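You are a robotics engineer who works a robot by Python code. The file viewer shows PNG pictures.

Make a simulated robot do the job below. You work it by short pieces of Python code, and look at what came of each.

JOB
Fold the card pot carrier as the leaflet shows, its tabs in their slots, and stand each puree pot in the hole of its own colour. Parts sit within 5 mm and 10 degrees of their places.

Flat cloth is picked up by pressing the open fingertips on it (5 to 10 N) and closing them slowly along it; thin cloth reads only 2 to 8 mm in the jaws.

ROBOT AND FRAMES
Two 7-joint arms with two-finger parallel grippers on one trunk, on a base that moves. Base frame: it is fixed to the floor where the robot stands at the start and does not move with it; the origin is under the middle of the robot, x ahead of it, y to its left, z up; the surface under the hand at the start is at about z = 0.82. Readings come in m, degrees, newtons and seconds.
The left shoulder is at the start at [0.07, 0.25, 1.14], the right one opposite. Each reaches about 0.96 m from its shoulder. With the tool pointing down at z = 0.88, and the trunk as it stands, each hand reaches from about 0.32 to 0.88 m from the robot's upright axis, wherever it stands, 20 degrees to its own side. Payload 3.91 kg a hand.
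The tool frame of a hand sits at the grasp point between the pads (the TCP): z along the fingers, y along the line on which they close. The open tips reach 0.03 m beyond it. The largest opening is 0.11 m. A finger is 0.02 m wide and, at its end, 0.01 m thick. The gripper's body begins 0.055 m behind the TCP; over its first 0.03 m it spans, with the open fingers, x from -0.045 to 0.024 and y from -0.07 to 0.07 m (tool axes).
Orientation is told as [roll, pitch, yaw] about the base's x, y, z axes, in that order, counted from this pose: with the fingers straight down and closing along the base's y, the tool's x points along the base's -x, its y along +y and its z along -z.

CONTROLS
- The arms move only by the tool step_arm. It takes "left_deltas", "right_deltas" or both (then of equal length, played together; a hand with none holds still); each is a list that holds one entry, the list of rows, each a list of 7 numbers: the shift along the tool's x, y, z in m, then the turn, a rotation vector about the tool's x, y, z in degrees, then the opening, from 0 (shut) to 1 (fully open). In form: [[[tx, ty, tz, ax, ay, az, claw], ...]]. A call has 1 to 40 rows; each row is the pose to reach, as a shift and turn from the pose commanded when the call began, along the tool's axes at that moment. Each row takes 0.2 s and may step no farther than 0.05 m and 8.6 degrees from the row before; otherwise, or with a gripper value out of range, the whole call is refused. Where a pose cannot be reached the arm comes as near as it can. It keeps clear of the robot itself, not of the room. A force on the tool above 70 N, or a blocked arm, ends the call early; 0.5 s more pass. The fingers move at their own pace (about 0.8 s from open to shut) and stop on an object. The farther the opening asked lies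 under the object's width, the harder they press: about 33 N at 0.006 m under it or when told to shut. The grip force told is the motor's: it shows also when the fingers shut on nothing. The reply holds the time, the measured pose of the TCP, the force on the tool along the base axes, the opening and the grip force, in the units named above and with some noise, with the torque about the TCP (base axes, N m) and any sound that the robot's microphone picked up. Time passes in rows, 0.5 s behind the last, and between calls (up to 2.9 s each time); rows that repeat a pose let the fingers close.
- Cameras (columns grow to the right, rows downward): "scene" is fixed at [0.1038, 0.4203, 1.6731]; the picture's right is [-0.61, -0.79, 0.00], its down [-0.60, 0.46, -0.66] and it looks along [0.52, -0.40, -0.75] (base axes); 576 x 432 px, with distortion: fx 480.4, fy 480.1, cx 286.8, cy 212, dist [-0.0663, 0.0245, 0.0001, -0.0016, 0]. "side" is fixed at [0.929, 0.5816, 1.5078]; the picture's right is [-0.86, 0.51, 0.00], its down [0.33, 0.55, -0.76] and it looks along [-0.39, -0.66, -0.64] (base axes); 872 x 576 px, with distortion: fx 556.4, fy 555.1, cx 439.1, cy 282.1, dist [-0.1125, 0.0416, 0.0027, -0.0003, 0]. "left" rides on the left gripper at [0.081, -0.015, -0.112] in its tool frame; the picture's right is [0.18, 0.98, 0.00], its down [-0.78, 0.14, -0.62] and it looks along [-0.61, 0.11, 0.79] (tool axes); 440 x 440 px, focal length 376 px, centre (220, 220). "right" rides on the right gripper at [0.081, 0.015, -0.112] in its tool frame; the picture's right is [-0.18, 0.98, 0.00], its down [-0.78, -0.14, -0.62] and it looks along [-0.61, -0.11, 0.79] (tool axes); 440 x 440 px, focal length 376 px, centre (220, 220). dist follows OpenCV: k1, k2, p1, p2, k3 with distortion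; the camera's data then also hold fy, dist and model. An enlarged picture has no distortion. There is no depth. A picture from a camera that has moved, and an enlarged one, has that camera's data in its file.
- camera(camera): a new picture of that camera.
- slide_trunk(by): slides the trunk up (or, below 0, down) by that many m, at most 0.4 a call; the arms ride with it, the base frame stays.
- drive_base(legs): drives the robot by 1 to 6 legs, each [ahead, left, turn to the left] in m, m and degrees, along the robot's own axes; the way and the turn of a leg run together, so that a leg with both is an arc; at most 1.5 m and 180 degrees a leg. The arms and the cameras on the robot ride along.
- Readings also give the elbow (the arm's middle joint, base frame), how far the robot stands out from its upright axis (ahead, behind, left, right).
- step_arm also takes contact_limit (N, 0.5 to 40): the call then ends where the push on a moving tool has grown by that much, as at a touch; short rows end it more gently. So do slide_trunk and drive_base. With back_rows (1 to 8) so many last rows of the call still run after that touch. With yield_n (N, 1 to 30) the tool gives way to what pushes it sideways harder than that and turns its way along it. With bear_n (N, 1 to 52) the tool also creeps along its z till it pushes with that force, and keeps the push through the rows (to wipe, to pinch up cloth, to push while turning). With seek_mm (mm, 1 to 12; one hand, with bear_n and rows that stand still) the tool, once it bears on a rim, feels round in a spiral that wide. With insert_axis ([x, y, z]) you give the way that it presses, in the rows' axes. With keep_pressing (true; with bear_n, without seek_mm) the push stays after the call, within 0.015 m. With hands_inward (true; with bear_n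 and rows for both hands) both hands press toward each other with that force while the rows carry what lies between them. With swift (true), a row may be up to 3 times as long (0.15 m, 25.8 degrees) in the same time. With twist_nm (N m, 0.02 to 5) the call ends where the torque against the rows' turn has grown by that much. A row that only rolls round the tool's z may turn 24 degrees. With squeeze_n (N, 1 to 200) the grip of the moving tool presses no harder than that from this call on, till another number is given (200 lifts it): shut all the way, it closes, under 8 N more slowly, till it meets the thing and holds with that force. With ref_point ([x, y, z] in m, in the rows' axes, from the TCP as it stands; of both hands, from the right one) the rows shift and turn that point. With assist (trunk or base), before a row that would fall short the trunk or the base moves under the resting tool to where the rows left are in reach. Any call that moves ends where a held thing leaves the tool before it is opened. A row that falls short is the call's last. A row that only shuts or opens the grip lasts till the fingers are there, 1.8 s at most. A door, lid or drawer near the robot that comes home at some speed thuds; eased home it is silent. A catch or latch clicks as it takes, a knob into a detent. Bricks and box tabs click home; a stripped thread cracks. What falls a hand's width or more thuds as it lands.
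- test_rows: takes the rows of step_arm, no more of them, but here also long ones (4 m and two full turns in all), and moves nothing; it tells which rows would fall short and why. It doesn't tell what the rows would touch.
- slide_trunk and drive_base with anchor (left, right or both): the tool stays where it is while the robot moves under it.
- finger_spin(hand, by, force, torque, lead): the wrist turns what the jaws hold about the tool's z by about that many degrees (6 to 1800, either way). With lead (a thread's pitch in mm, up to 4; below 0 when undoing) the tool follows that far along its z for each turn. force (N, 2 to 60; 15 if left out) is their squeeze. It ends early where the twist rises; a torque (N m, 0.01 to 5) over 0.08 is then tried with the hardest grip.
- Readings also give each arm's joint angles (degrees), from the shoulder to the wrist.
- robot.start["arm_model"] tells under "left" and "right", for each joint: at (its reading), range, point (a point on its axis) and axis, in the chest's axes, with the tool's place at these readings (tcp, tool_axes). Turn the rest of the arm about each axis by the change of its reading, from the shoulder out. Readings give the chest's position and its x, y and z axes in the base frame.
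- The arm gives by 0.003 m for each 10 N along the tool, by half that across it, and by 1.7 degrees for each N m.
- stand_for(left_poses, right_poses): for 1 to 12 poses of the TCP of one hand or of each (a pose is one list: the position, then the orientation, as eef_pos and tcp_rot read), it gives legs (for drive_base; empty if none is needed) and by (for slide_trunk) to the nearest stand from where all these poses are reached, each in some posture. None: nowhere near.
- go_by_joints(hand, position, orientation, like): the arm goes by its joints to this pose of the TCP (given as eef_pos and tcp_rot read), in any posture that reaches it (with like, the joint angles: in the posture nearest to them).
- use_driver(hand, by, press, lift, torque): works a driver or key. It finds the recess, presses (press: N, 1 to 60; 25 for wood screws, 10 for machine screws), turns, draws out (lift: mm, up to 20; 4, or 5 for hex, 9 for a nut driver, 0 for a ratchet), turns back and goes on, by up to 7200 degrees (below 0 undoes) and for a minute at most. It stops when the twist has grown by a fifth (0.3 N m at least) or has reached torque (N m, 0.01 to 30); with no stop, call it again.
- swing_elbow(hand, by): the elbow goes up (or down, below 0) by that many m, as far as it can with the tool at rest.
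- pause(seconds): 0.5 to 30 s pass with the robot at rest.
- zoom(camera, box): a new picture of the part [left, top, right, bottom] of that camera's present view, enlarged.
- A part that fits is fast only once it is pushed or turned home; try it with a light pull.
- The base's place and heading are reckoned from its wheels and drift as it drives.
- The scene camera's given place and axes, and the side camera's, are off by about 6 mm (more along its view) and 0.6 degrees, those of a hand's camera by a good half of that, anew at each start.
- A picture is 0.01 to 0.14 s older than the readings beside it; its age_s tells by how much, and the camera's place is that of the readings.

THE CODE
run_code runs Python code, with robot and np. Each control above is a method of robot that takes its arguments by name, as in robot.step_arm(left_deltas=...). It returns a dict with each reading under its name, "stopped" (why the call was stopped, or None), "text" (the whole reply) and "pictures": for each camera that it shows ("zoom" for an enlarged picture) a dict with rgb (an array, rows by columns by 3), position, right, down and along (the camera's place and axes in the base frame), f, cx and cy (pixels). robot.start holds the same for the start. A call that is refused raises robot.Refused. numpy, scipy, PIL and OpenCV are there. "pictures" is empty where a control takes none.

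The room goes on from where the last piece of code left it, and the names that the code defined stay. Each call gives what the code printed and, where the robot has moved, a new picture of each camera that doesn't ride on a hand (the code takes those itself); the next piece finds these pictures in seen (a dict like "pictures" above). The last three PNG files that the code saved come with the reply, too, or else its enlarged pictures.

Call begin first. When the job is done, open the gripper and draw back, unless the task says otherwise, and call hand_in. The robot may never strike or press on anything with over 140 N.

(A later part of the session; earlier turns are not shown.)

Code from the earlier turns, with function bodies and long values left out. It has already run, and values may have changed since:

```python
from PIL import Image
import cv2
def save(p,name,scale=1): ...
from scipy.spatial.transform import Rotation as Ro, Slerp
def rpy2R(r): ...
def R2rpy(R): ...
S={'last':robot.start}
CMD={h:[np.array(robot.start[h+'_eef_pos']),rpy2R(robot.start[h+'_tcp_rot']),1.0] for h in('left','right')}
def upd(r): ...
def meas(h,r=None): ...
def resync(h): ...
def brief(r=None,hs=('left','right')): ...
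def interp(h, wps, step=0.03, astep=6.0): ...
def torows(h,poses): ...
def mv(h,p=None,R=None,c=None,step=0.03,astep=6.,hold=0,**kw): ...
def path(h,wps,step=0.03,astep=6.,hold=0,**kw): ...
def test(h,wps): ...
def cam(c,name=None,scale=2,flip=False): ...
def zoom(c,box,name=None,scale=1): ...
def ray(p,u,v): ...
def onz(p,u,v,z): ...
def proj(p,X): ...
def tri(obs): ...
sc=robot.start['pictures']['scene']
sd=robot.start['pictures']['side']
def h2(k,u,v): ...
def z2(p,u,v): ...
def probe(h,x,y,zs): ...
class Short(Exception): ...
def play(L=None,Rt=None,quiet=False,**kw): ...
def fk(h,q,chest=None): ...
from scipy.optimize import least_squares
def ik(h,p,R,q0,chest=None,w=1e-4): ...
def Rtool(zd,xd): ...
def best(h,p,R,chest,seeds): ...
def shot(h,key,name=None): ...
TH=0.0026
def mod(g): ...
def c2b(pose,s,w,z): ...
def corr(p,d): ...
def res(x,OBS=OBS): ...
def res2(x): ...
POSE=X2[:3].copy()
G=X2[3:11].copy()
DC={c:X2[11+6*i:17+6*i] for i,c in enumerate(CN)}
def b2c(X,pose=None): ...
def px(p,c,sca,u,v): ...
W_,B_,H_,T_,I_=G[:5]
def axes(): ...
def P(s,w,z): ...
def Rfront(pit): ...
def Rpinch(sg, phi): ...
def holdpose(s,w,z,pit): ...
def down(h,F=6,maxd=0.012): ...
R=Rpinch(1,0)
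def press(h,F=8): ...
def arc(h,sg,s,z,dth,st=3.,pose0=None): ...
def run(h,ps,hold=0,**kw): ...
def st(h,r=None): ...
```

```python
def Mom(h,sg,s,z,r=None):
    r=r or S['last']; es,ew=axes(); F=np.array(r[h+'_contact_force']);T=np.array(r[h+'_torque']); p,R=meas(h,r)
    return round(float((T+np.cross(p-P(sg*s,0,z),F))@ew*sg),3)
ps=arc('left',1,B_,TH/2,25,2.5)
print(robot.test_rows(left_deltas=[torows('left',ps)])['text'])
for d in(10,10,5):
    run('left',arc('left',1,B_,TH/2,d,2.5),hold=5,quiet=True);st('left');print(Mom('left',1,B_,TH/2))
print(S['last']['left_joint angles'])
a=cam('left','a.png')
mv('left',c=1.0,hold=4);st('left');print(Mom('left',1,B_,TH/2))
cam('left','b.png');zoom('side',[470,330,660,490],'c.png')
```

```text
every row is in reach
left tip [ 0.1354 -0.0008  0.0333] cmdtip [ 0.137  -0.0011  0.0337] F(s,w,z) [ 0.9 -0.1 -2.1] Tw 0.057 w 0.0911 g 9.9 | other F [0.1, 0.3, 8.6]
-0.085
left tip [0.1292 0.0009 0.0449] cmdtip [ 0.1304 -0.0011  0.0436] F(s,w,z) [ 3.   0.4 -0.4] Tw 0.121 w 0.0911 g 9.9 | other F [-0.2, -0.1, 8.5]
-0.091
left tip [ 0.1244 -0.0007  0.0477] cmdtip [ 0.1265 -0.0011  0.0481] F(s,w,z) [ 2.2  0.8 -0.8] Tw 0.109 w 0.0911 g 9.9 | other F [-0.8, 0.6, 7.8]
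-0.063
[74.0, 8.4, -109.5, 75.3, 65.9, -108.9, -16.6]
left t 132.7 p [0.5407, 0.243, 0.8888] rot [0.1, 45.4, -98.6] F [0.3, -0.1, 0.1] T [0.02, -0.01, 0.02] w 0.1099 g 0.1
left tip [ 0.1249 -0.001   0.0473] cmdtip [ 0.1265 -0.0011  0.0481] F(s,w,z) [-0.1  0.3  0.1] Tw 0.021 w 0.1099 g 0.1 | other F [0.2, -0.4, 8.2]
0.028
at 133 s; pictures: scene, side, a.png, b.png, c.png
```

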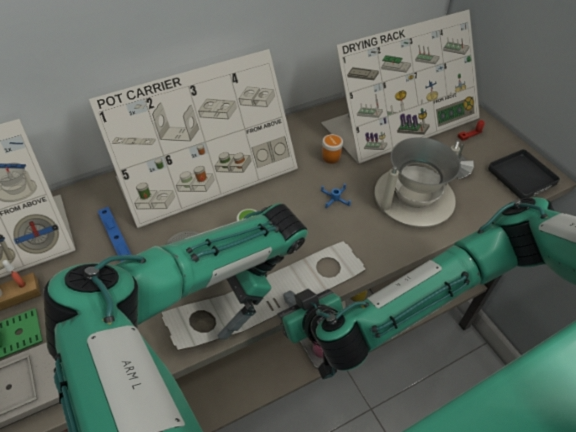

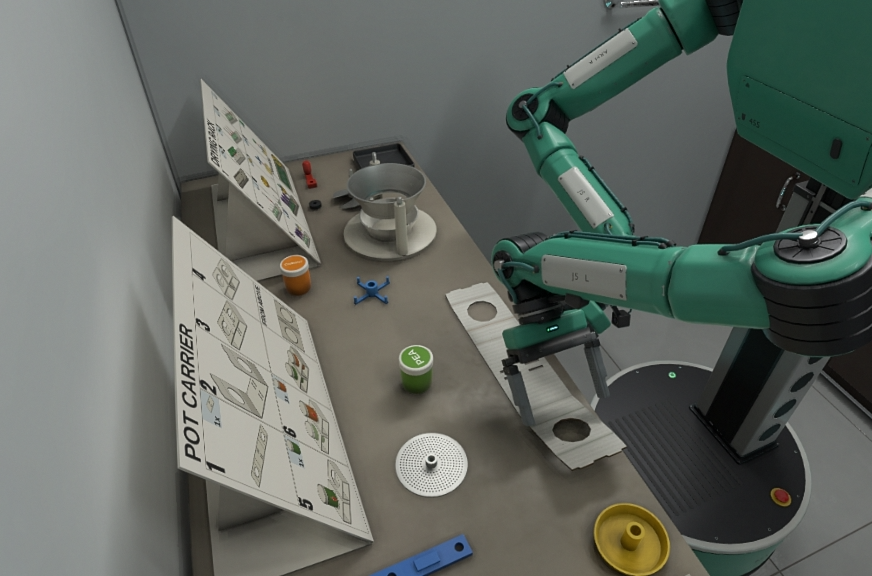

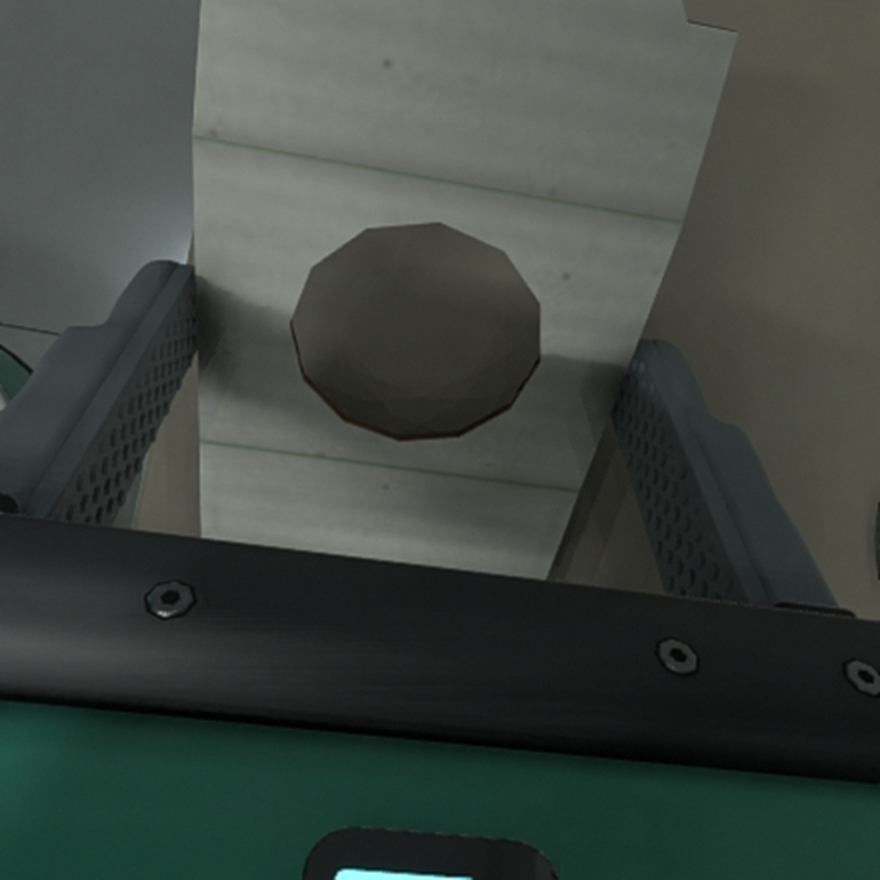

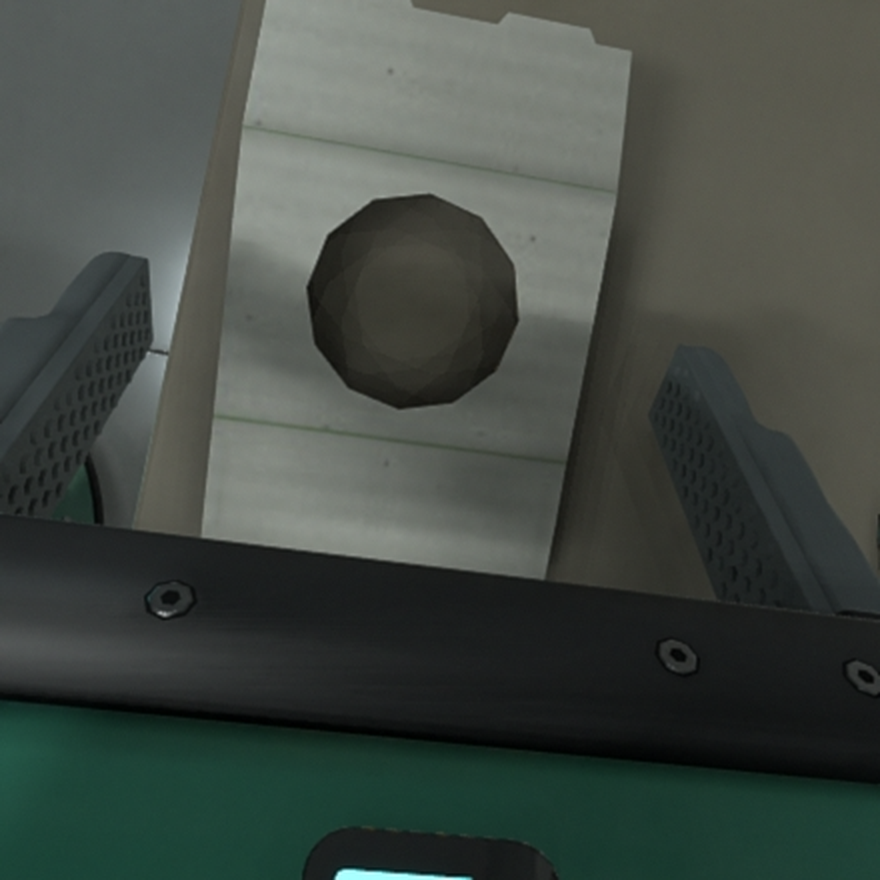

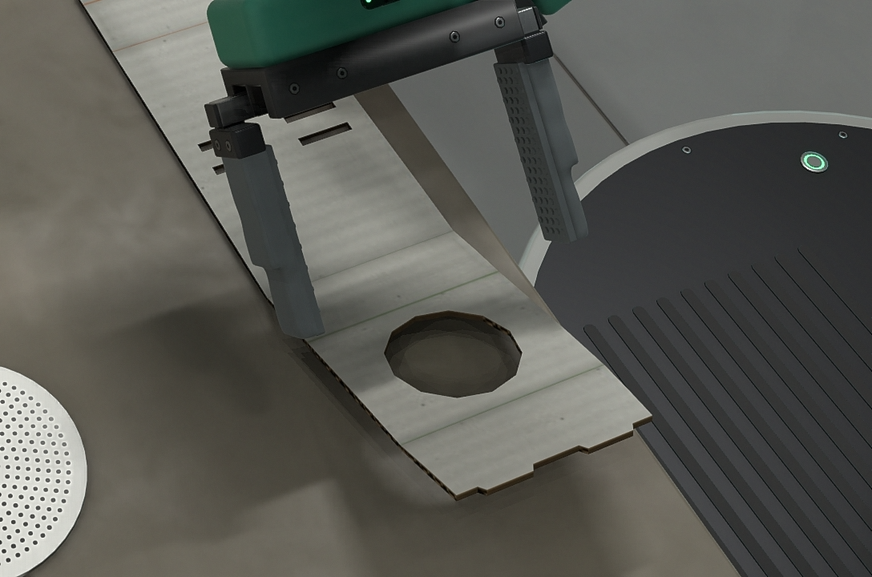

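```python
def chain(th):
    # hinge points (s,z) and directions for one wing (s outward positive)
    p=np.array([B_,TH/2]); a=0; Ps=[p];Ds=[]
    for t,l in zip(th,(H_,T_,I_)):
        a+=t; d=np.array([np.cos(np.radians(a)),np.sin(np.radians(a))]); p=p+l*d; Ps.append(p);Ds.append(d)
    return Ps,Ds
def wp(sg,th,k,l,w,side=1,pose=None):
    # point on panel k (0 wall,1 top,2 flap), l along it, side +1 inner (white) face, -1 outer face
    Ps,Ds=chain(th); d=Ds[k]; n=np.array([-d[1],d[0]]); q=Ps[k]+l*d+side*TH/2*n
    return c2b(POSE if pose is None else pose,sg*q[0],w,q[1])
We=G[5]
FL=[(0,-W_/2),(I_,-We/2),(I_,-.0338),(I_+.003,-.0318),(I_+.003,-.0121),(I_,-.01),(I_,.01),(I_+.003,.0121),(I_+.003,.0318),(I_,.0338),(I_,We/2),(0,W_/2)]
def polys(thL,thR,pose=None,sides=(1,)):
    pose=POSE if pose is None else pose; out=[[c2b(pose,s,w,TH) for s,w in((-B_,-W_/2),(B_,-W_/2),(B_,W_/2),(-B_,W_/2))]]
    for a in(1,-1):
        for b in(1,-1): out.append([c2b(pose,a*s,b*w,TH) for s,w in((.0051,.0089),(.0095,.0089),(.0095,.0348),(.0051,.0348))])
    for sg,th in((1,thL),(-1,thR)):
        for sd_ in sides:
            for k,L in((0,H_),(1,T_)): out.append([wp(sg,th,k,l,w,sd_,pose) for l,w in((0,-W_/2),(L,-W_/2),(L,W_/2),(0,W_/2))])
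            out.append([wp(sg,th,2,l,w,sd_,pose) for l,w in FL])
            out.append([wp(sg,th,1,T_/2+.027*np.cos(a),.027*np.sin(a),sd_,pose) for a in np.radians(np.arange(0,360,30))])
    return out
def overlay(p,c,name,thL,thR,sca=2,pose=None,sides=(1,),gain=1.0):
    im=np.array(Image.fromarray(np.clip(np.asarray(p['rgb'])*gain,0,255).astype(np.uint8)).resize((int(p['rgb'].shape[1]*sca),int(p['rgb'].shape[0]*sca)),Image.LANCZOS)); q=corr(p,DC[c])
    for pl in polys(thL,thR,pose,sides):
        X=np.array(pl)
        if ((X-q['position'])@q['along']).min()<0.02: continue
        uv=(proj(q,X)+.5)*sca-.5
        cv2.polylines(im,[np.round(uv*16).astype(np.int32)],True,(255,0,0),1,cv2.LINE_AA,4)
    Image.fromarray(im).save(name)
def fitang(obs,thL,thR,free,fitpose=False):
    # obs: (pic,cam,scale,(u,v),spec); spec=('b',s,w[,z]) or (sg,k,l,w,side)
    th0=np.r_[thL,thR].astype(float)
    def un(x):
        t=th0.copy(); t[free]=x[:len(free)]; return t,(POSE+x[len(free):]*[.001,.001,1] if fitpose else POSE)
    def f(x):
        t,po=un(x); r=[]
        for p,c,sca,uv,sp in obs:
            X=c2b(po,sp[1],sp[2],sp[3] if len(sp)>3 else TH) if sp[0]=='b' else wp(sp[0],t[:3] if sp[0]==1 else t[3:],*sp[1:],pose=po)
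            r+=list((proj(corr(p,DC[c]),X)[0]+.5)*sca-.5-uv)
        return r
    s=least_squares(f,np.r_[th0[free],np.zeros(3 if fitpose else 0)]); t,po=un(s.x); print('angles',t.round(1),'pose',po,'res',np.round(s.fun,1)); return t,po
pl=cam('left'); zs=zoom('side',[470,330,660,490])
t,po=fitang([(pl,'left',2,(243,126),(1,2,0,-W_/2,1)),(pl,'left',2,(616,192),(1,2,0,W_/2,1)),(pl,'left',2,(213,416),(1,1,0,-W_/2,1)),(pl,'left',2,(567,463),(1,1,0,W_/2,1)),(pl,'left',2,(631,51),(1,2,I_,We/2,1)),
 (zs,'side',1,(455,495),(1,2,I_,We/2,1)),(zs,'side',1,(652,415),(1,2,I_,-We/2,1)),(zs,'side',1,(399,444),(1,2,0,W_/2,1)),(zs,'side',1,(454,231),('b',B_,-W_/2))],[20,0,0],[0,0,0],[0,1,2],True)
overlay(zs,'side','a.png',t[:3],t[3:],1.3,po)
```

```text
angles [20.3 -2.9  1.3  0.   0.   0. ] pose [ 0.5258  0.1382 -8.2826] res [ 0.8 -0.2  0.6  0.3  0.6  0.1  0.1  0.4  0.5  1.3  1.5 -0.5  0.7 -0.1  2.4  0.   0.2  0. ]
at 133 s; pictures: a.png
```

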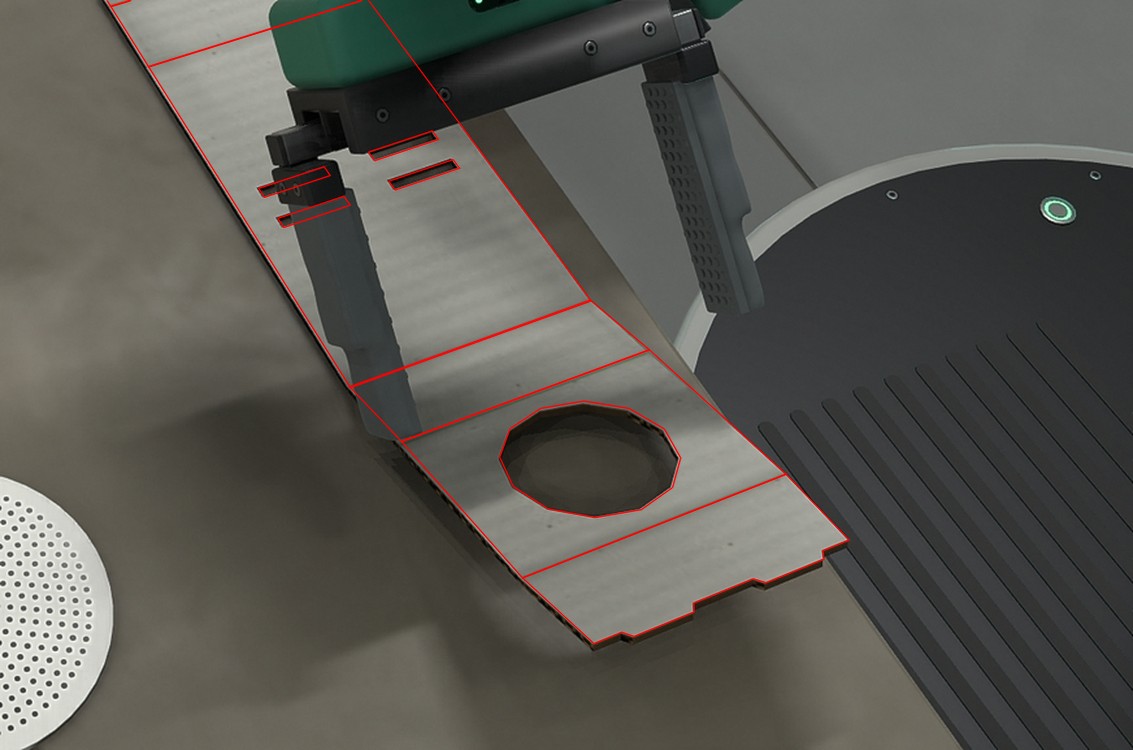

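```python
POSE[:]=po
def pinchpose(sg,th,l,depth,phi):
    R=Rpinch(sg,phi); return wp(sg,th,1,l,0,0)+(depth-0.03)*R[:,2],R
def goto(h,p,R,c=None,n=2,**kw):
    # move and trim the small steady offset
    r=mv(h,p,R,c,hold=3,quiet=True,**kw)
    for i in range(n):
        e=np.array(p)-meas(h)[0]
        if np.linalg.norm(e)<0.0007: break
        r=mv(h,CMD[h][0]+e*0.8,hold=3,quiet=True)
    return r
def grip(h,N=12):
    r=mv(h,c=0.0,hold=7,squeeze_n=N,quiet=True); st(h); return r
thL=[20.3,-2.9,1.3]
p,R=pinchpose(1,thL,0.035,0.008,-33)
mv('left',p+[0,0,0.03],R,quiet=True)
goto('left',p,R); st('left')
grip('left',14)
for d in(20,20,25):
    run('left',arc('left',1,B_,TH/2,d,3),hold=4,quiet=True);st('left');print(Mom('left',1,B_,TH/2))
cam('left','a.png')
mv('left',c=1.0,hold=4,quiet=True);st('left')
pl=cam('left');overlay(pl,'left','b.png',[60,0,0],[0,0,0]);zs=zoom('side',[470,310,660,470]);overlay(zs,'side','c.png',[60,0,0],[0,0,0],1.3)
```

```text
left tip [0.1383 0.0003 0.0167] cmdtip [ 0.1394 -0.001   0.0173] F(s,w,z) [0.  0.2 0.4] Tw 0.03 w 0.1099 g 0.1 | other F [0.3, -0.4, 8.5]
left tip [0.1383 0.0006 0.0169] cmdtip [ 0.1394 -0.001   0.0173] F(s,w,z) [-0.1 -0.5  0.5] Tw 0.034 w 0.091 g 11.6 | other F [1.0, 0.5, 9.5]
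left tip [0.1287 0.0007 0.0376] cmdtip [ 0.1302 -0.001   0.0377] F(s,w,z) [ 2.   0.2 -1.4] Tw 0.128 w 0.091 g 11.6 | other F [-0.5, 0.5, 7.7]
-0.082
left tip [0.1131 0.0003 0.0521] cmdtip [ 0.1146 -0.001   0.0536] F(s,w,z) [ 1.5  0.2 -2. ] Tw 0.094 w 0.091 g 12.0 | other F [-0.7, -0.3, 8.7]
-0.095
left tip [0.0863 0.     0.0635] cmdtip [ 0.0889 -0.001   0.0646] F(s,w,z) [ 2.   1.1 -2.7] Tw 0.065 w 0.091 g 11.7 | other F [-1.2, 0.2, 9.6]
-0.09
left tip [ 0.0876 -0.0005  0.0648] cmdtip [ 0.0889 -0.001   0.0646] F(s,w,z) [ 0.4  0.7 -0.1] Tw -0.023 w 0.11 g 0.1 | other F [-0.8, 0.1, 8.1]
at 152 s; pictures: scene, side, a.png, b.png, c.png
```

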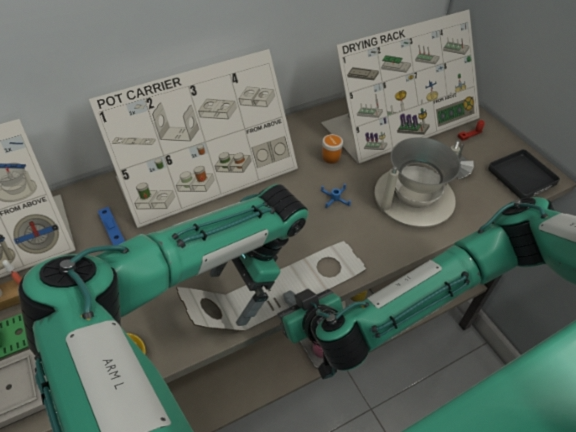

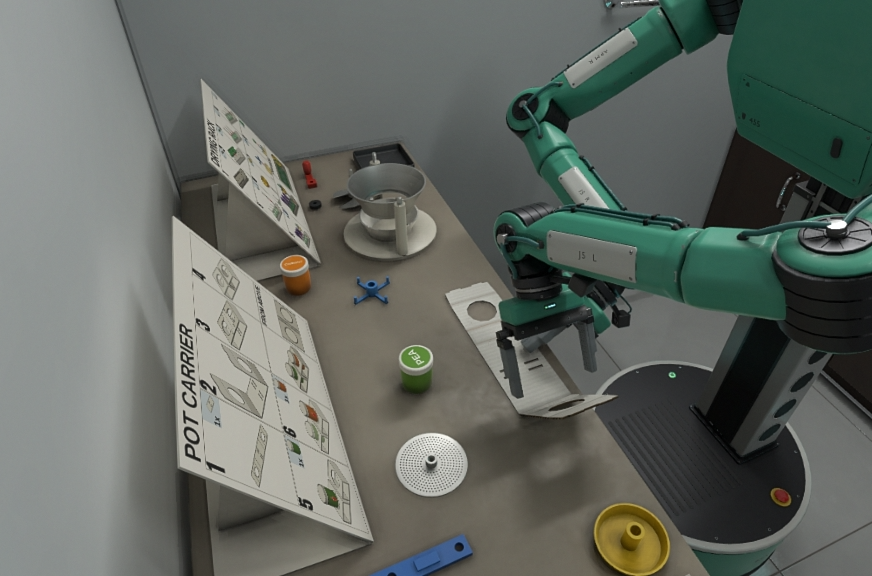

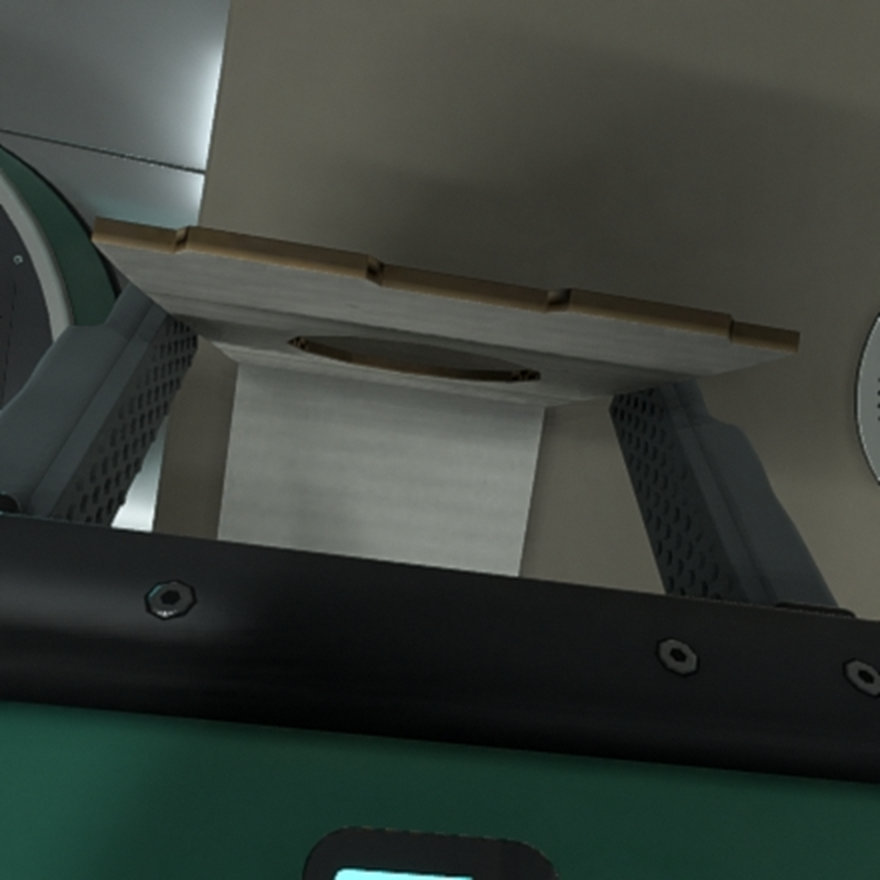

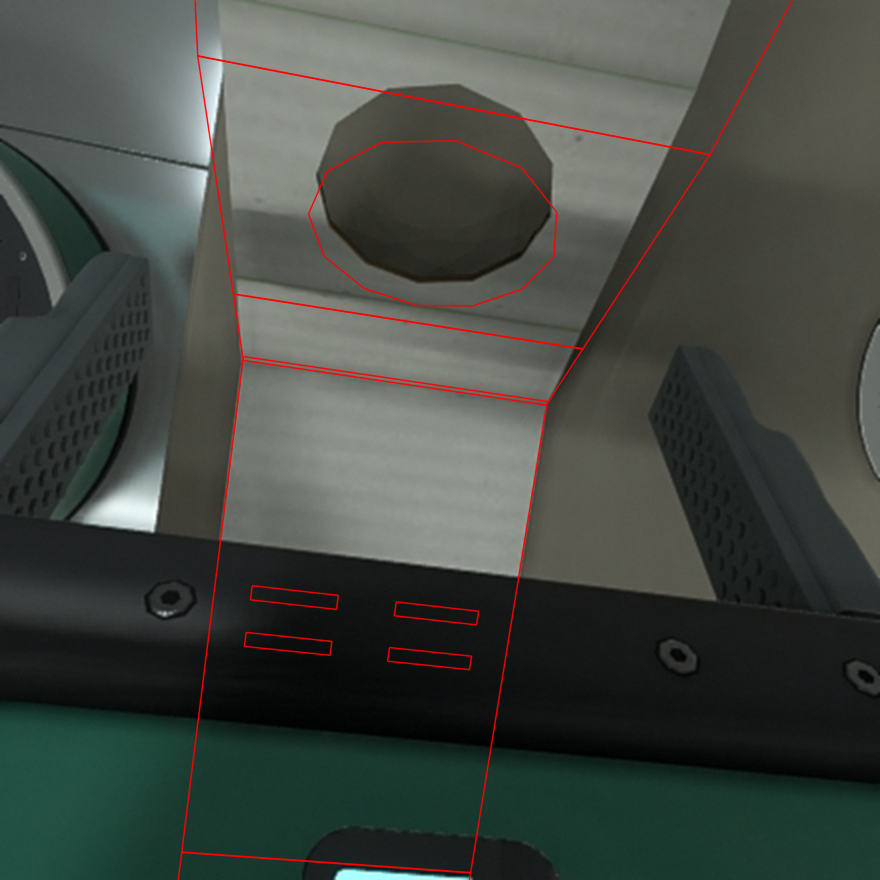

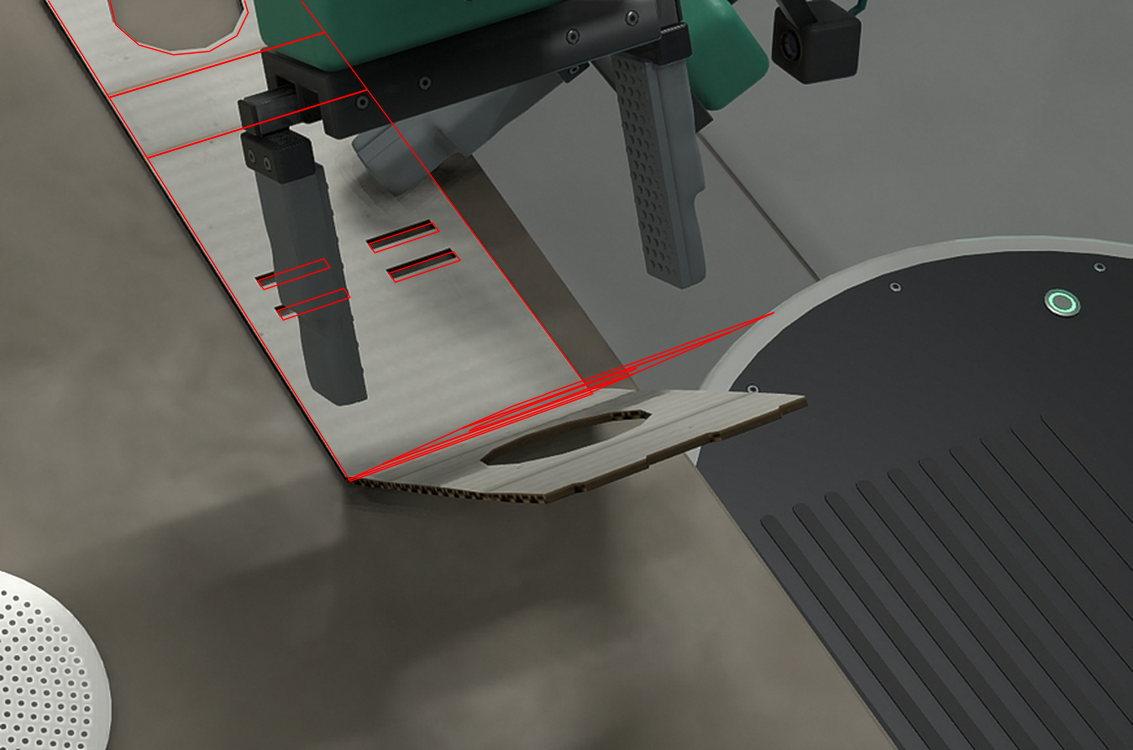

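```python
t,po=fitang([(pl,'left',2,(699,91),(1,2,0,W_/2,1)),(pl,'left',2,(235,276),(1,1,0,-W_/2,1)),(pl,'left',2,(583,332),(1,1,0,W_/2,1)),(pl,'left',2,(548,405),('b',B_-.001,W_/2)),(pl,'left',2,(243,361),('b',B_-.001,-W_/2)),
 (zs,'side',1.3,(543,495),(1,2,I_,We/2,1)),(zs,'side',1.3,(806,396),(1,2,I_,-We/2,1)),(zs,'side',1.3,(366,240),('b',-.0095,-.0089)),(zs,'side',1.3,(459,256),('b',.0095,-.0348))],[50,0,0],[0,0,0],[0,1,2],True)
```

```text
angles [49.5  0.  -1.1  0.   0.   0. ] pose [ 0.5258  0.1375 -8.2843] res [-0.2  0.   2.7  0.9 -1.1 -0.  -1.7  1.4 -0.4  0.8  1.1 -1.1 -0.1  0.8  1.   2.3 -0.5  2.7]
at 152 s; pictures: none, as the robot has not moved
```

```python
POSE[:]=po; thL=[49.5,0,-1]
X,e=tri([px(sc,'scene',1,118,352),px(sd,'side',1,634,530)]);print('bowl post',b2c(X),e)
p,R=pinchpose(1,thL,0.035,0.005,-45)
mv('left',p+[0,0,0.03],R,quiet=True)
goto('left',p,R); st('left')
grip('left',14)
tot=49.5
for d in(30,20,15,10,7):
    run('left',arc('left',1,B_,TH/2,d,3),hold=4,quiet=True);tot+=d;st('left');m=Mom('left',1,B_,TH/2);print(tot,m)
    if abs(m)>0.2: break
zs=zoom('side',[470,290,660,450]);overlay(zs,'side','a.png',[tot,0,0],[0,0,0],1.3)
pr=cam('right');overlay(pr,'right','b.png',[tot,0,0],[0,0,0],gain=1.4)
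```

```text
bowl post [0.3023 0.0116 0.0325] [np.float64(0.0014192377734047682), np.float64(0.001419237773404617)]
left tip [ 0.1179 -0.0001  0.0498] cmdtip [ 0.1197 -0.0006  0.0492] F(s,w,z) [-0.2  0.6  0.4] Tw -0.001 w 0.11 g 0.0 | other F [-1.0, -0.4, 8.8]
left tip [0.1179 0.0002 0.0502] cmdtip [ 0.1197 -0.0006  0.0492] F(s,w,z) [-0.1 -0.7  0.6] Tw 0.028 w 0.0914 g 12.9 | other F [-0.5, -0.1, 7.8]
left tip [0.0887 0.0001 0.0636] cmdtip [ 0.09   -0.0006  0.0641] F(s,w,z) [-0.1 -0.6 -2.4] Tw 0.021 w 0.0914 g 13.2 | other F [-0.3, -0.4, 8.5]
79.5 -0.018
left tip [0.066  0.0002 0.0649] cmdtip [ 0.0677 -0.0006  0.0647] F(s,w,z) [ 2.8  0.8 -1.8] Tw 0.099 w 0.0914 g 13.1 | other F [-0.3, 0.4, 8.4]
99.5 -0.142
left tip [ 0.0505 -0.0004  0.0598] cmdtip [ 0.0516 -0.0006  0.0602] F(s,w,z) [ 2.7  1.1 -3.3] Tw 0.013 w 0.0914 g 13.0 | other F [0.4, 0.0, 8.8]
114.5 -0.099
left tip [ 0.0405 -0.0006  0.0548] cmdtip [ 0.0418 -0.0006  0.0548] F(s,w,z) [ 2.3  0.5 -1.2] Tw 0.059 w 0.0914 g 13.2 | other F [0.5, -0.3, 8.6]
124.5 -0.061
left tip [ 0.0333 -0.0006  0.0502] cmdtip [ 0.0355 -0.0006  0.0501] F(s,w,z) [ 1.6 -0.1 -1.3] Tw 0.05 w 0.0914 g 13.7 | other F [0.2, -0.3, 8.1]
131.5 0.014
at 171 s; pictures: scene, side, a.png, b.png
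```

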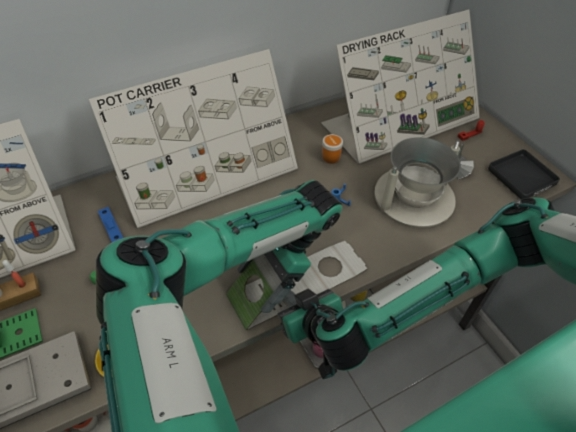

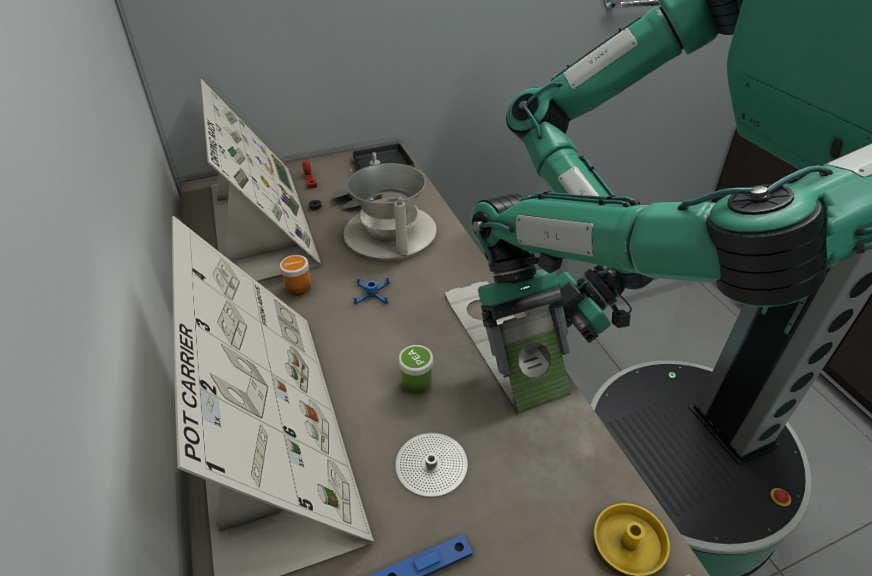

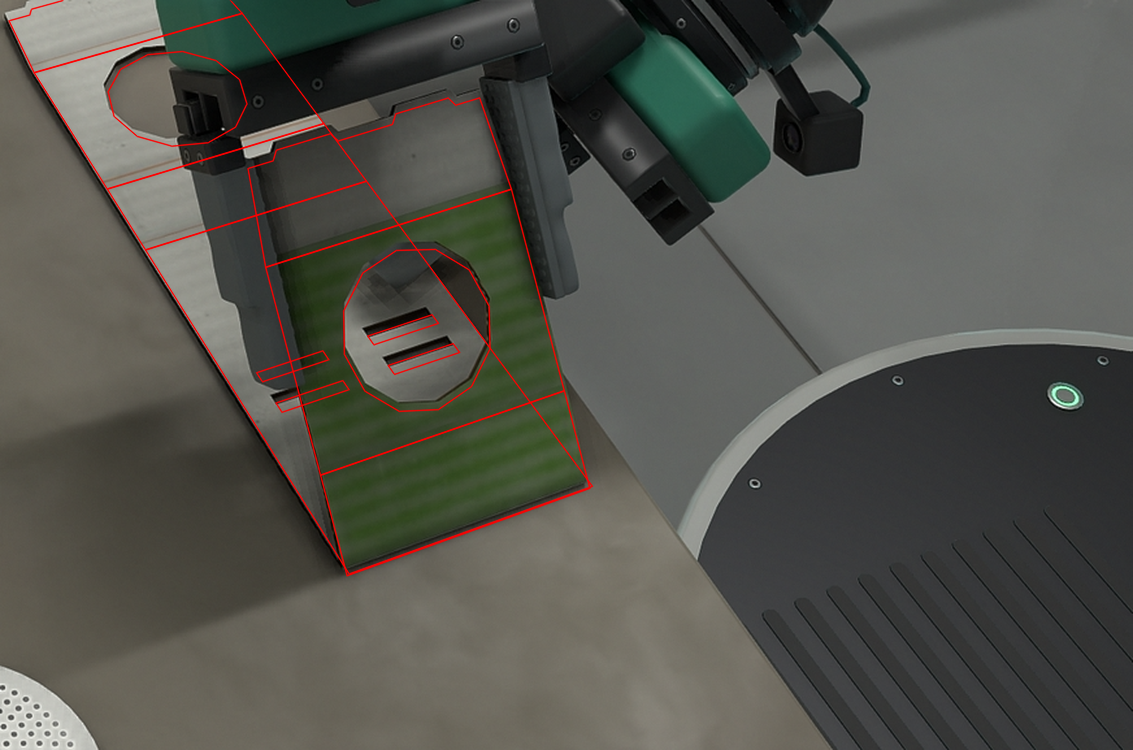

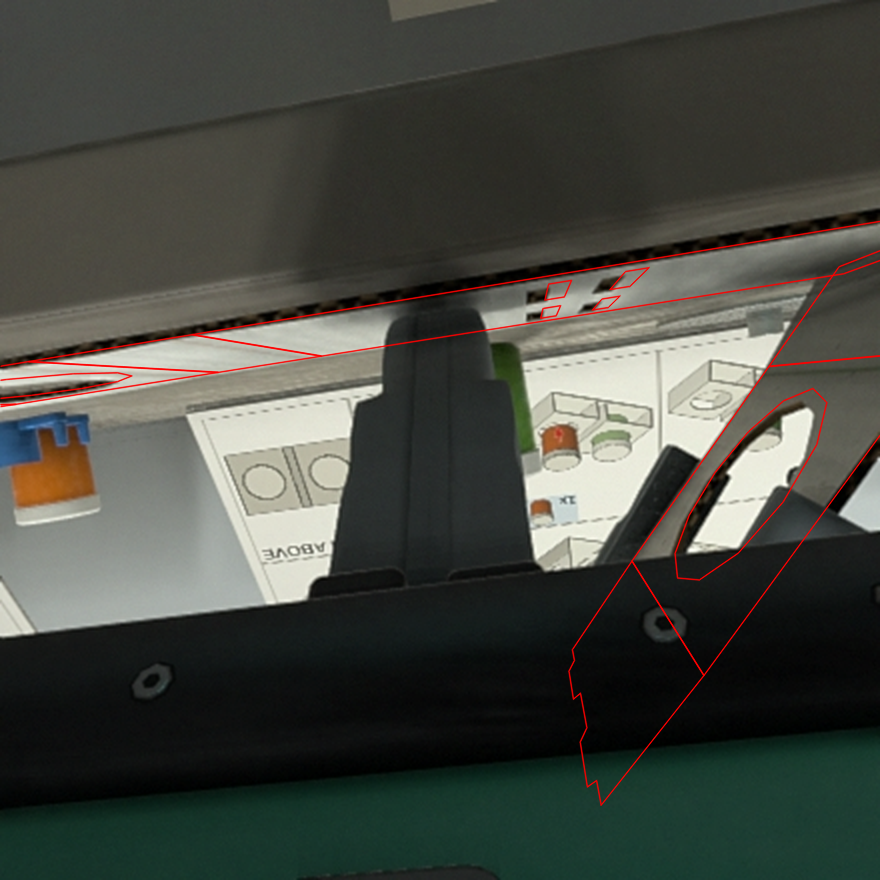

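```python
run('left',arc('left',1,B_-0.002,TH/2,-38,3),hold=4,quiet=True);st('left')
mv('left',c=1.0,hold=4,quiet=True);st('left')
mv('left',CMD['left'][0]-0.09*CMD['left'][1][:,2],quiet=True)
mv('left',P(0.2,0,0.2),Rpinch(1,-10),hold=2,quiet=True)
pl=cam('left');overlay(pl,'left','a.png',[88,0,0],[0,0,0])
zs=zoom('side',[440,270,660,450]);overlay(zs,'side','b.png',[88,0,0],[0,0,0],1.3)
```

```text
left tip [ 0.0723 -0.0002  0.0651] cmdtip [ 0.074  -0.0006  0.0641] F(s,w,z) [-0.1 -0.1  1.5] Tw -0.039 w 0.0914 g 13.4 | other F [-0.3, -0.7, 7.8]
left tip [ 0.0718 -0.0003  0.0643] cmdtip [ 0.074  -0.0006  0.0641] F(s,w,z) [-0.4 -0.4  0.9] Tw 0.004 w 0.1101 g 0.1 | other F [-0.7, -0.2, 8.4]
at 178 s; pictures: scene, side, a.png, b.png
```

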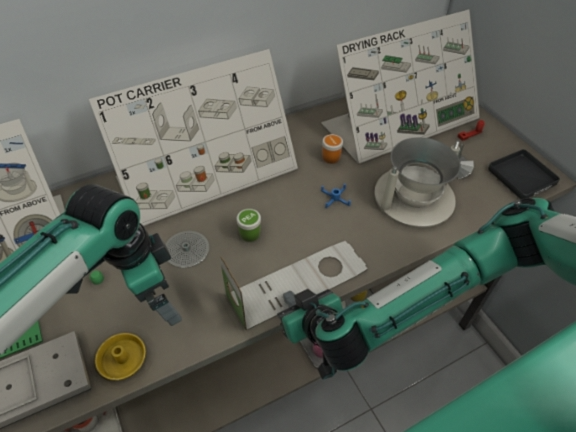

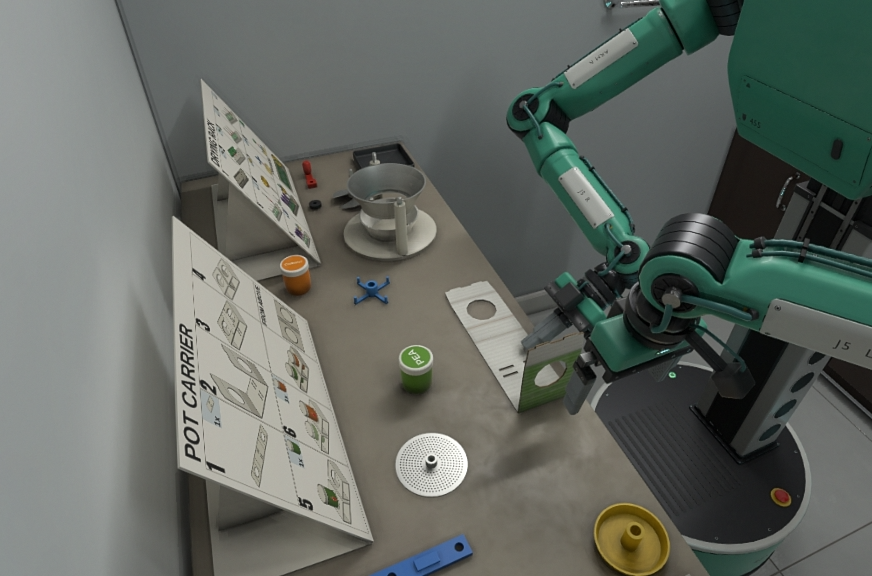

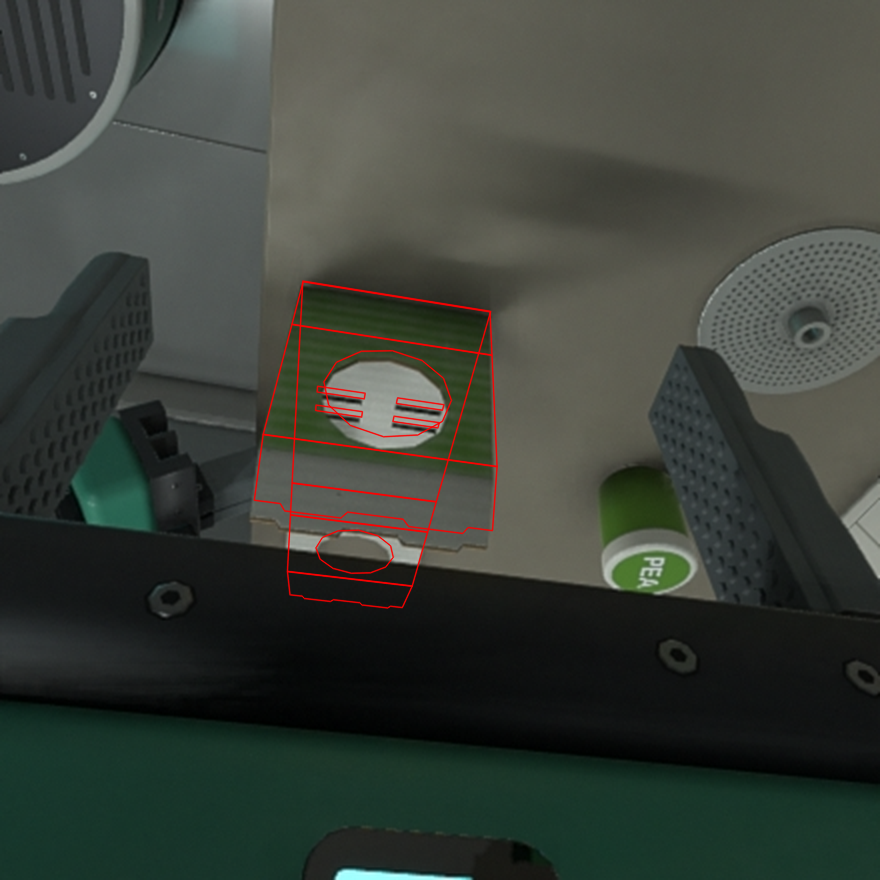

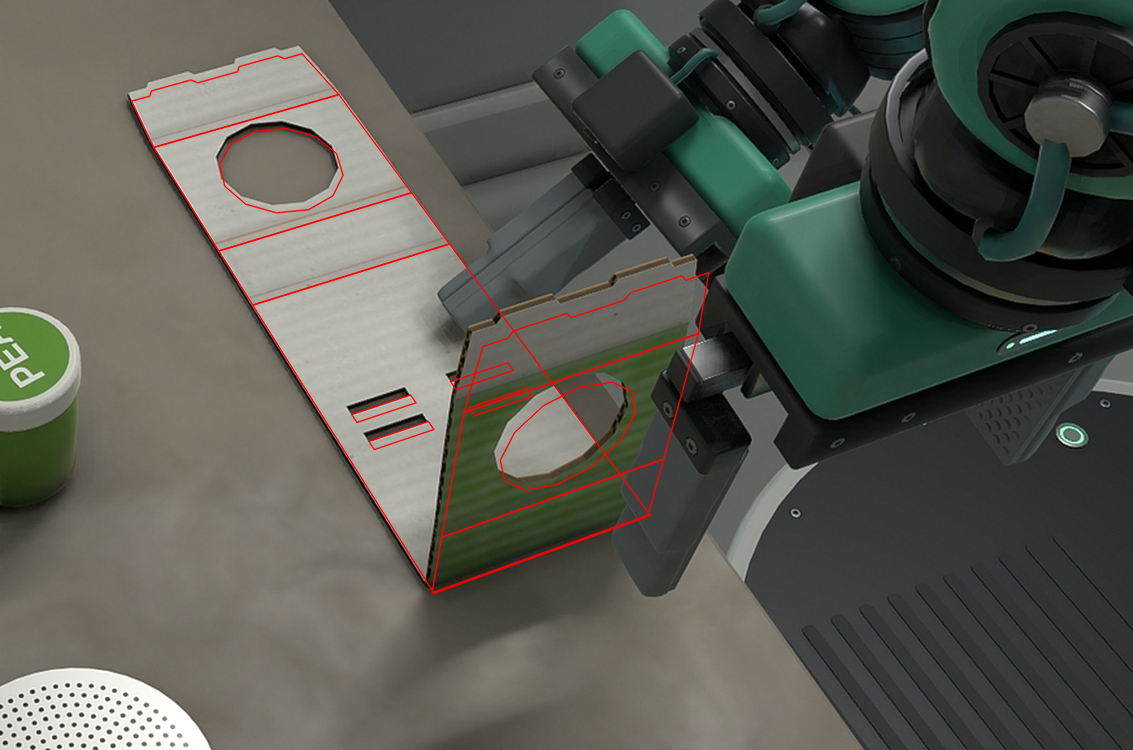

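```python
t,po=fitang([(zs,'side',1.3,(128,95),(-1,2,I_,We/2,1)),(zs,'side',1.3,(299,46),(-1,2,I_,-We/2,1)),(zs,'side',1.3,(346,407),('b',-.0095,.0348)),(zs,'side',1.3,(406,388),('b',-.0095,.0089)),(zs,'side',1.3,(364,434),('b',.0051,.0348)),(zs,'side',1.3,(423,414),('b',.0051,.0089)),
(zs,'side',1.3,(467,326),(1,2,I_,We/2,1)),(pl,'left',2,(250,521),(1,2,I_,-We/2,1)),(pl,'left',2,(487,549),(1,2,I_,We/2,1)),(pl,'left',2,(258,446),(1,2,0,-W_/2,-1))],[88,0,0],[0,0,0],[0],True)
POSE[:]=po; thL=list(t[:3])
def unhold(h):
    resync(h); mv(h,CMD[h][0]+[0,0,0.012],step=0.004,quiet=True); es,ew=axes(); mv(h,CMD[h][0]-0.05*ew+[0,0,0.03],quiet=True)
def hold(h,s,w,z,F=12,pit=55):
    es,ew=axes()
    p,R=holdpose(s,w,z+0.008,pit)
    mv(h,p-0.06*ew+[0,0,0.04],R,0.0,quiet=True)
    goto(h,p,R)
    mv(h,CMD[h][0]-[0,0,0.014],step=0.002,contact_limit=2.5,quiet=True)
    press(h,F)
unhold('right')
mv('right',P(-0.16,-0.06,0.14),Rpinch(-1,0),1.0,quiet=True); print(S['last']['right_joint angles'])
mv('left',P(0.2,-0.14,0.16),Rfront(40),0.0,quiet=True); print(S['last']['left_joint angles'])
mv('left',P(0.06,-0.14,0.10),Rfront(55),0.0,quiet=True); print(S['last']['left_joint angles'])
hold('left',0.035,-0.028,TH)
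mv('right',P(-0.1455,0,0.10),Rpinch(-1,0),hold=3,quiet=True)
pr=cam('right');overlay(pr,'right','a.png',thL,[0,0,0])
pl=cam('left');overlay(pl,'left','b.png',thL,[0,0,0],gain=1.4)
```

```text
angles [90.9  0.   0.   0.   0.   0. ] pose [ 0.5249  0.1336 -8.1991] res [-0.4  0.4 -1.2  2.   1.3 -0.5  0.1 -1.   0.6 -0.8  0.8 -0.7 -0.  -3.4  2.7 -3.  -2.7 -2.3  3.4 -0.5]
[91.3, 37.7, -114.7, 109.3, 82.9, -67.1, -17.9]
[48.8, 54.6, -84.7, 140.4, 12.7, -87.0, 86.8]
[42.1, 28.6, -94.8, 125.0, -15.5, -98.3, 93.0]
left t 198.0 p [0.4823, 0.1736, 0.8475] rot [-0.2, -55.6, -7.8] F [0.5, 0.1, 11.2] T [-0.03, -0.22, -0.01] w 0.0 g 19.0
chest axes: [[0.9872, -0.1596, -0.0028], [0.1596, 0.9872, 0.0005], [0.0027, -0.001, 1.0]]
at 200 s; pictures: scene, side, a.png, b.png
```

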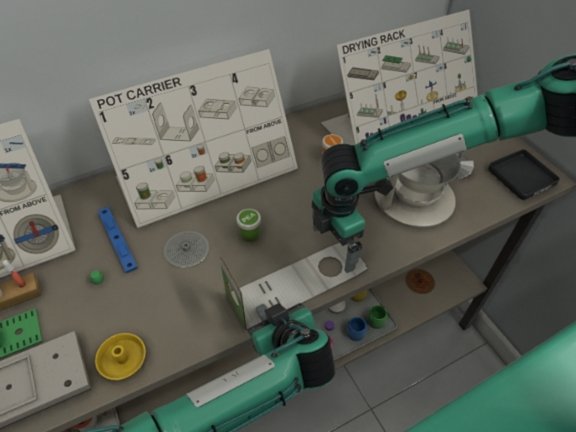

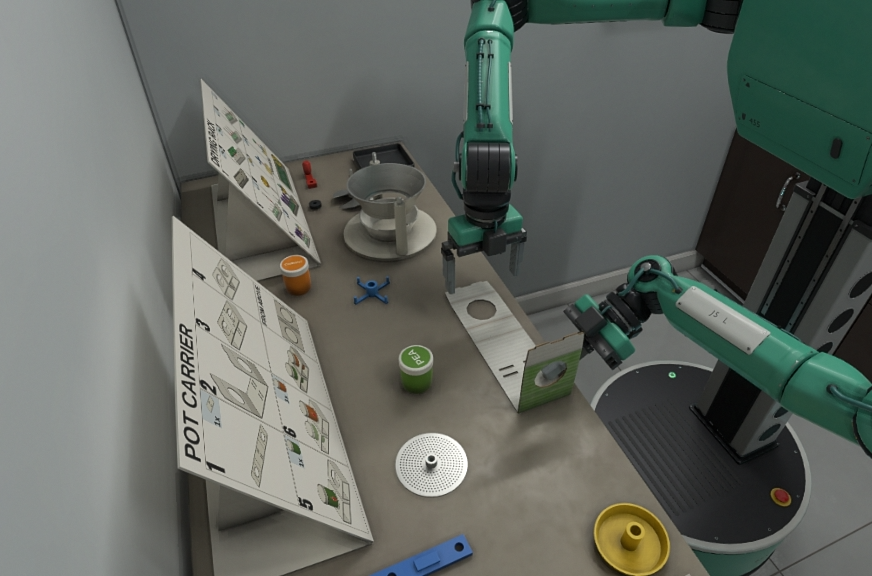

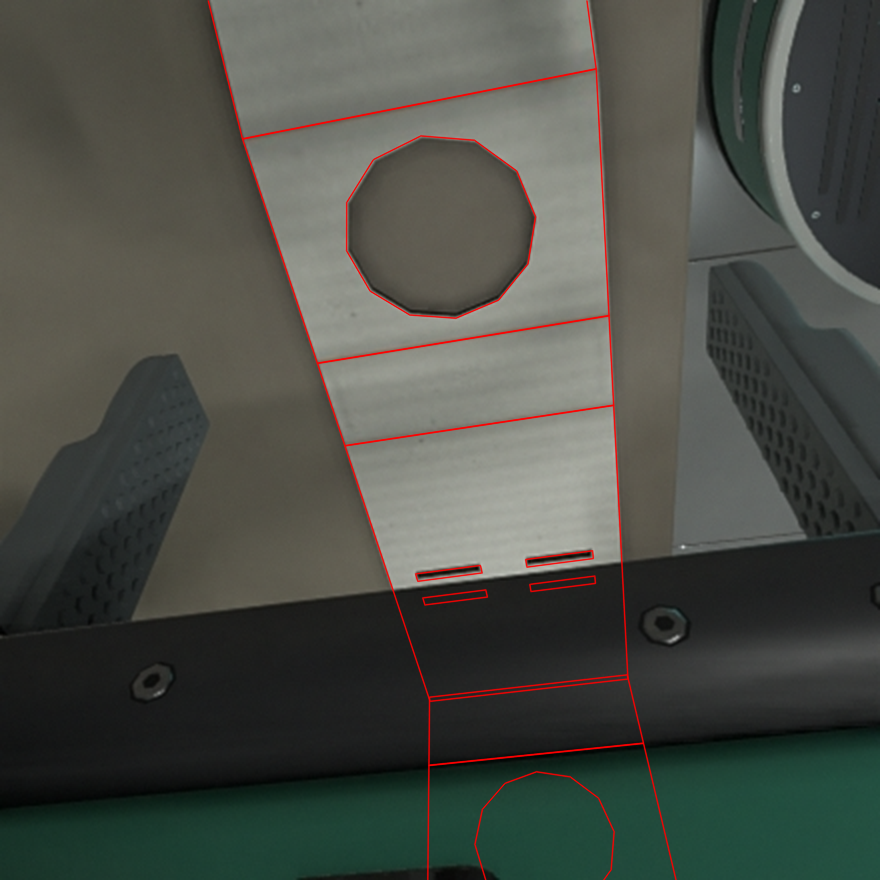

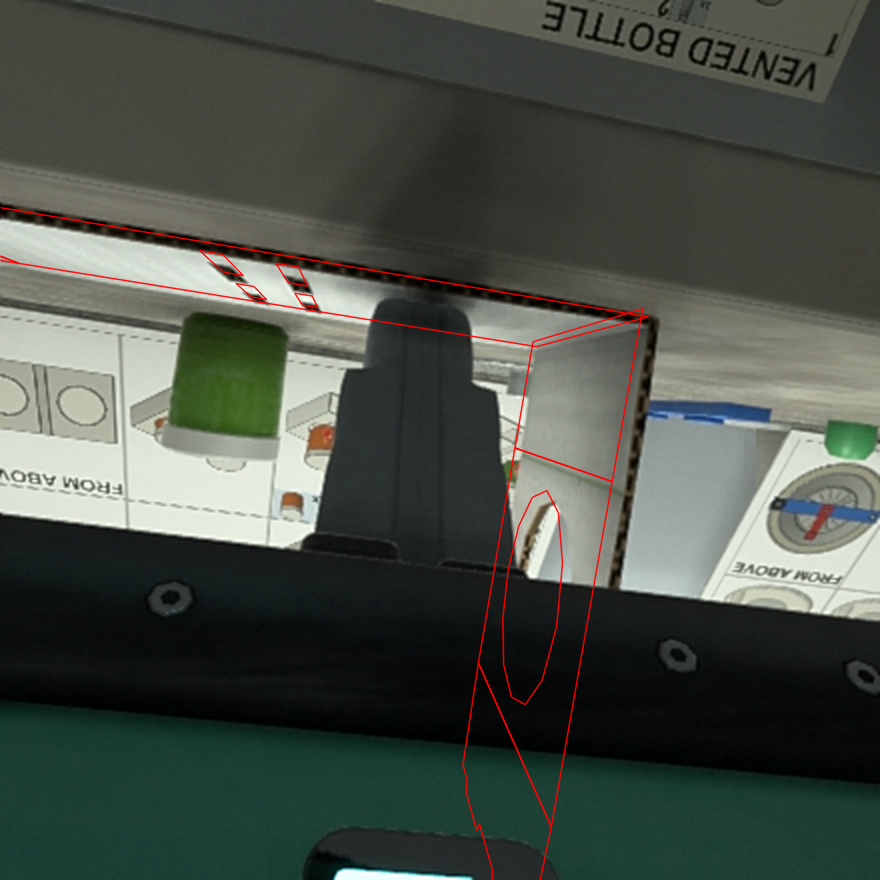

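```python
zl=zoom('left',[270,120,380,260],'a.png',2)
print(zl['rgb'].shape)
def onw(p,c,sca,u,v,w):
    o,d=ray(*px(p,c,sca,u,v)); oc=b2c(o); dc=b2c(o+d)-oc; return oc+dc*(w-oc[1])/dc[1]
```

```text
(440, 440, 3)
at 200 s; pictures: a.png
```

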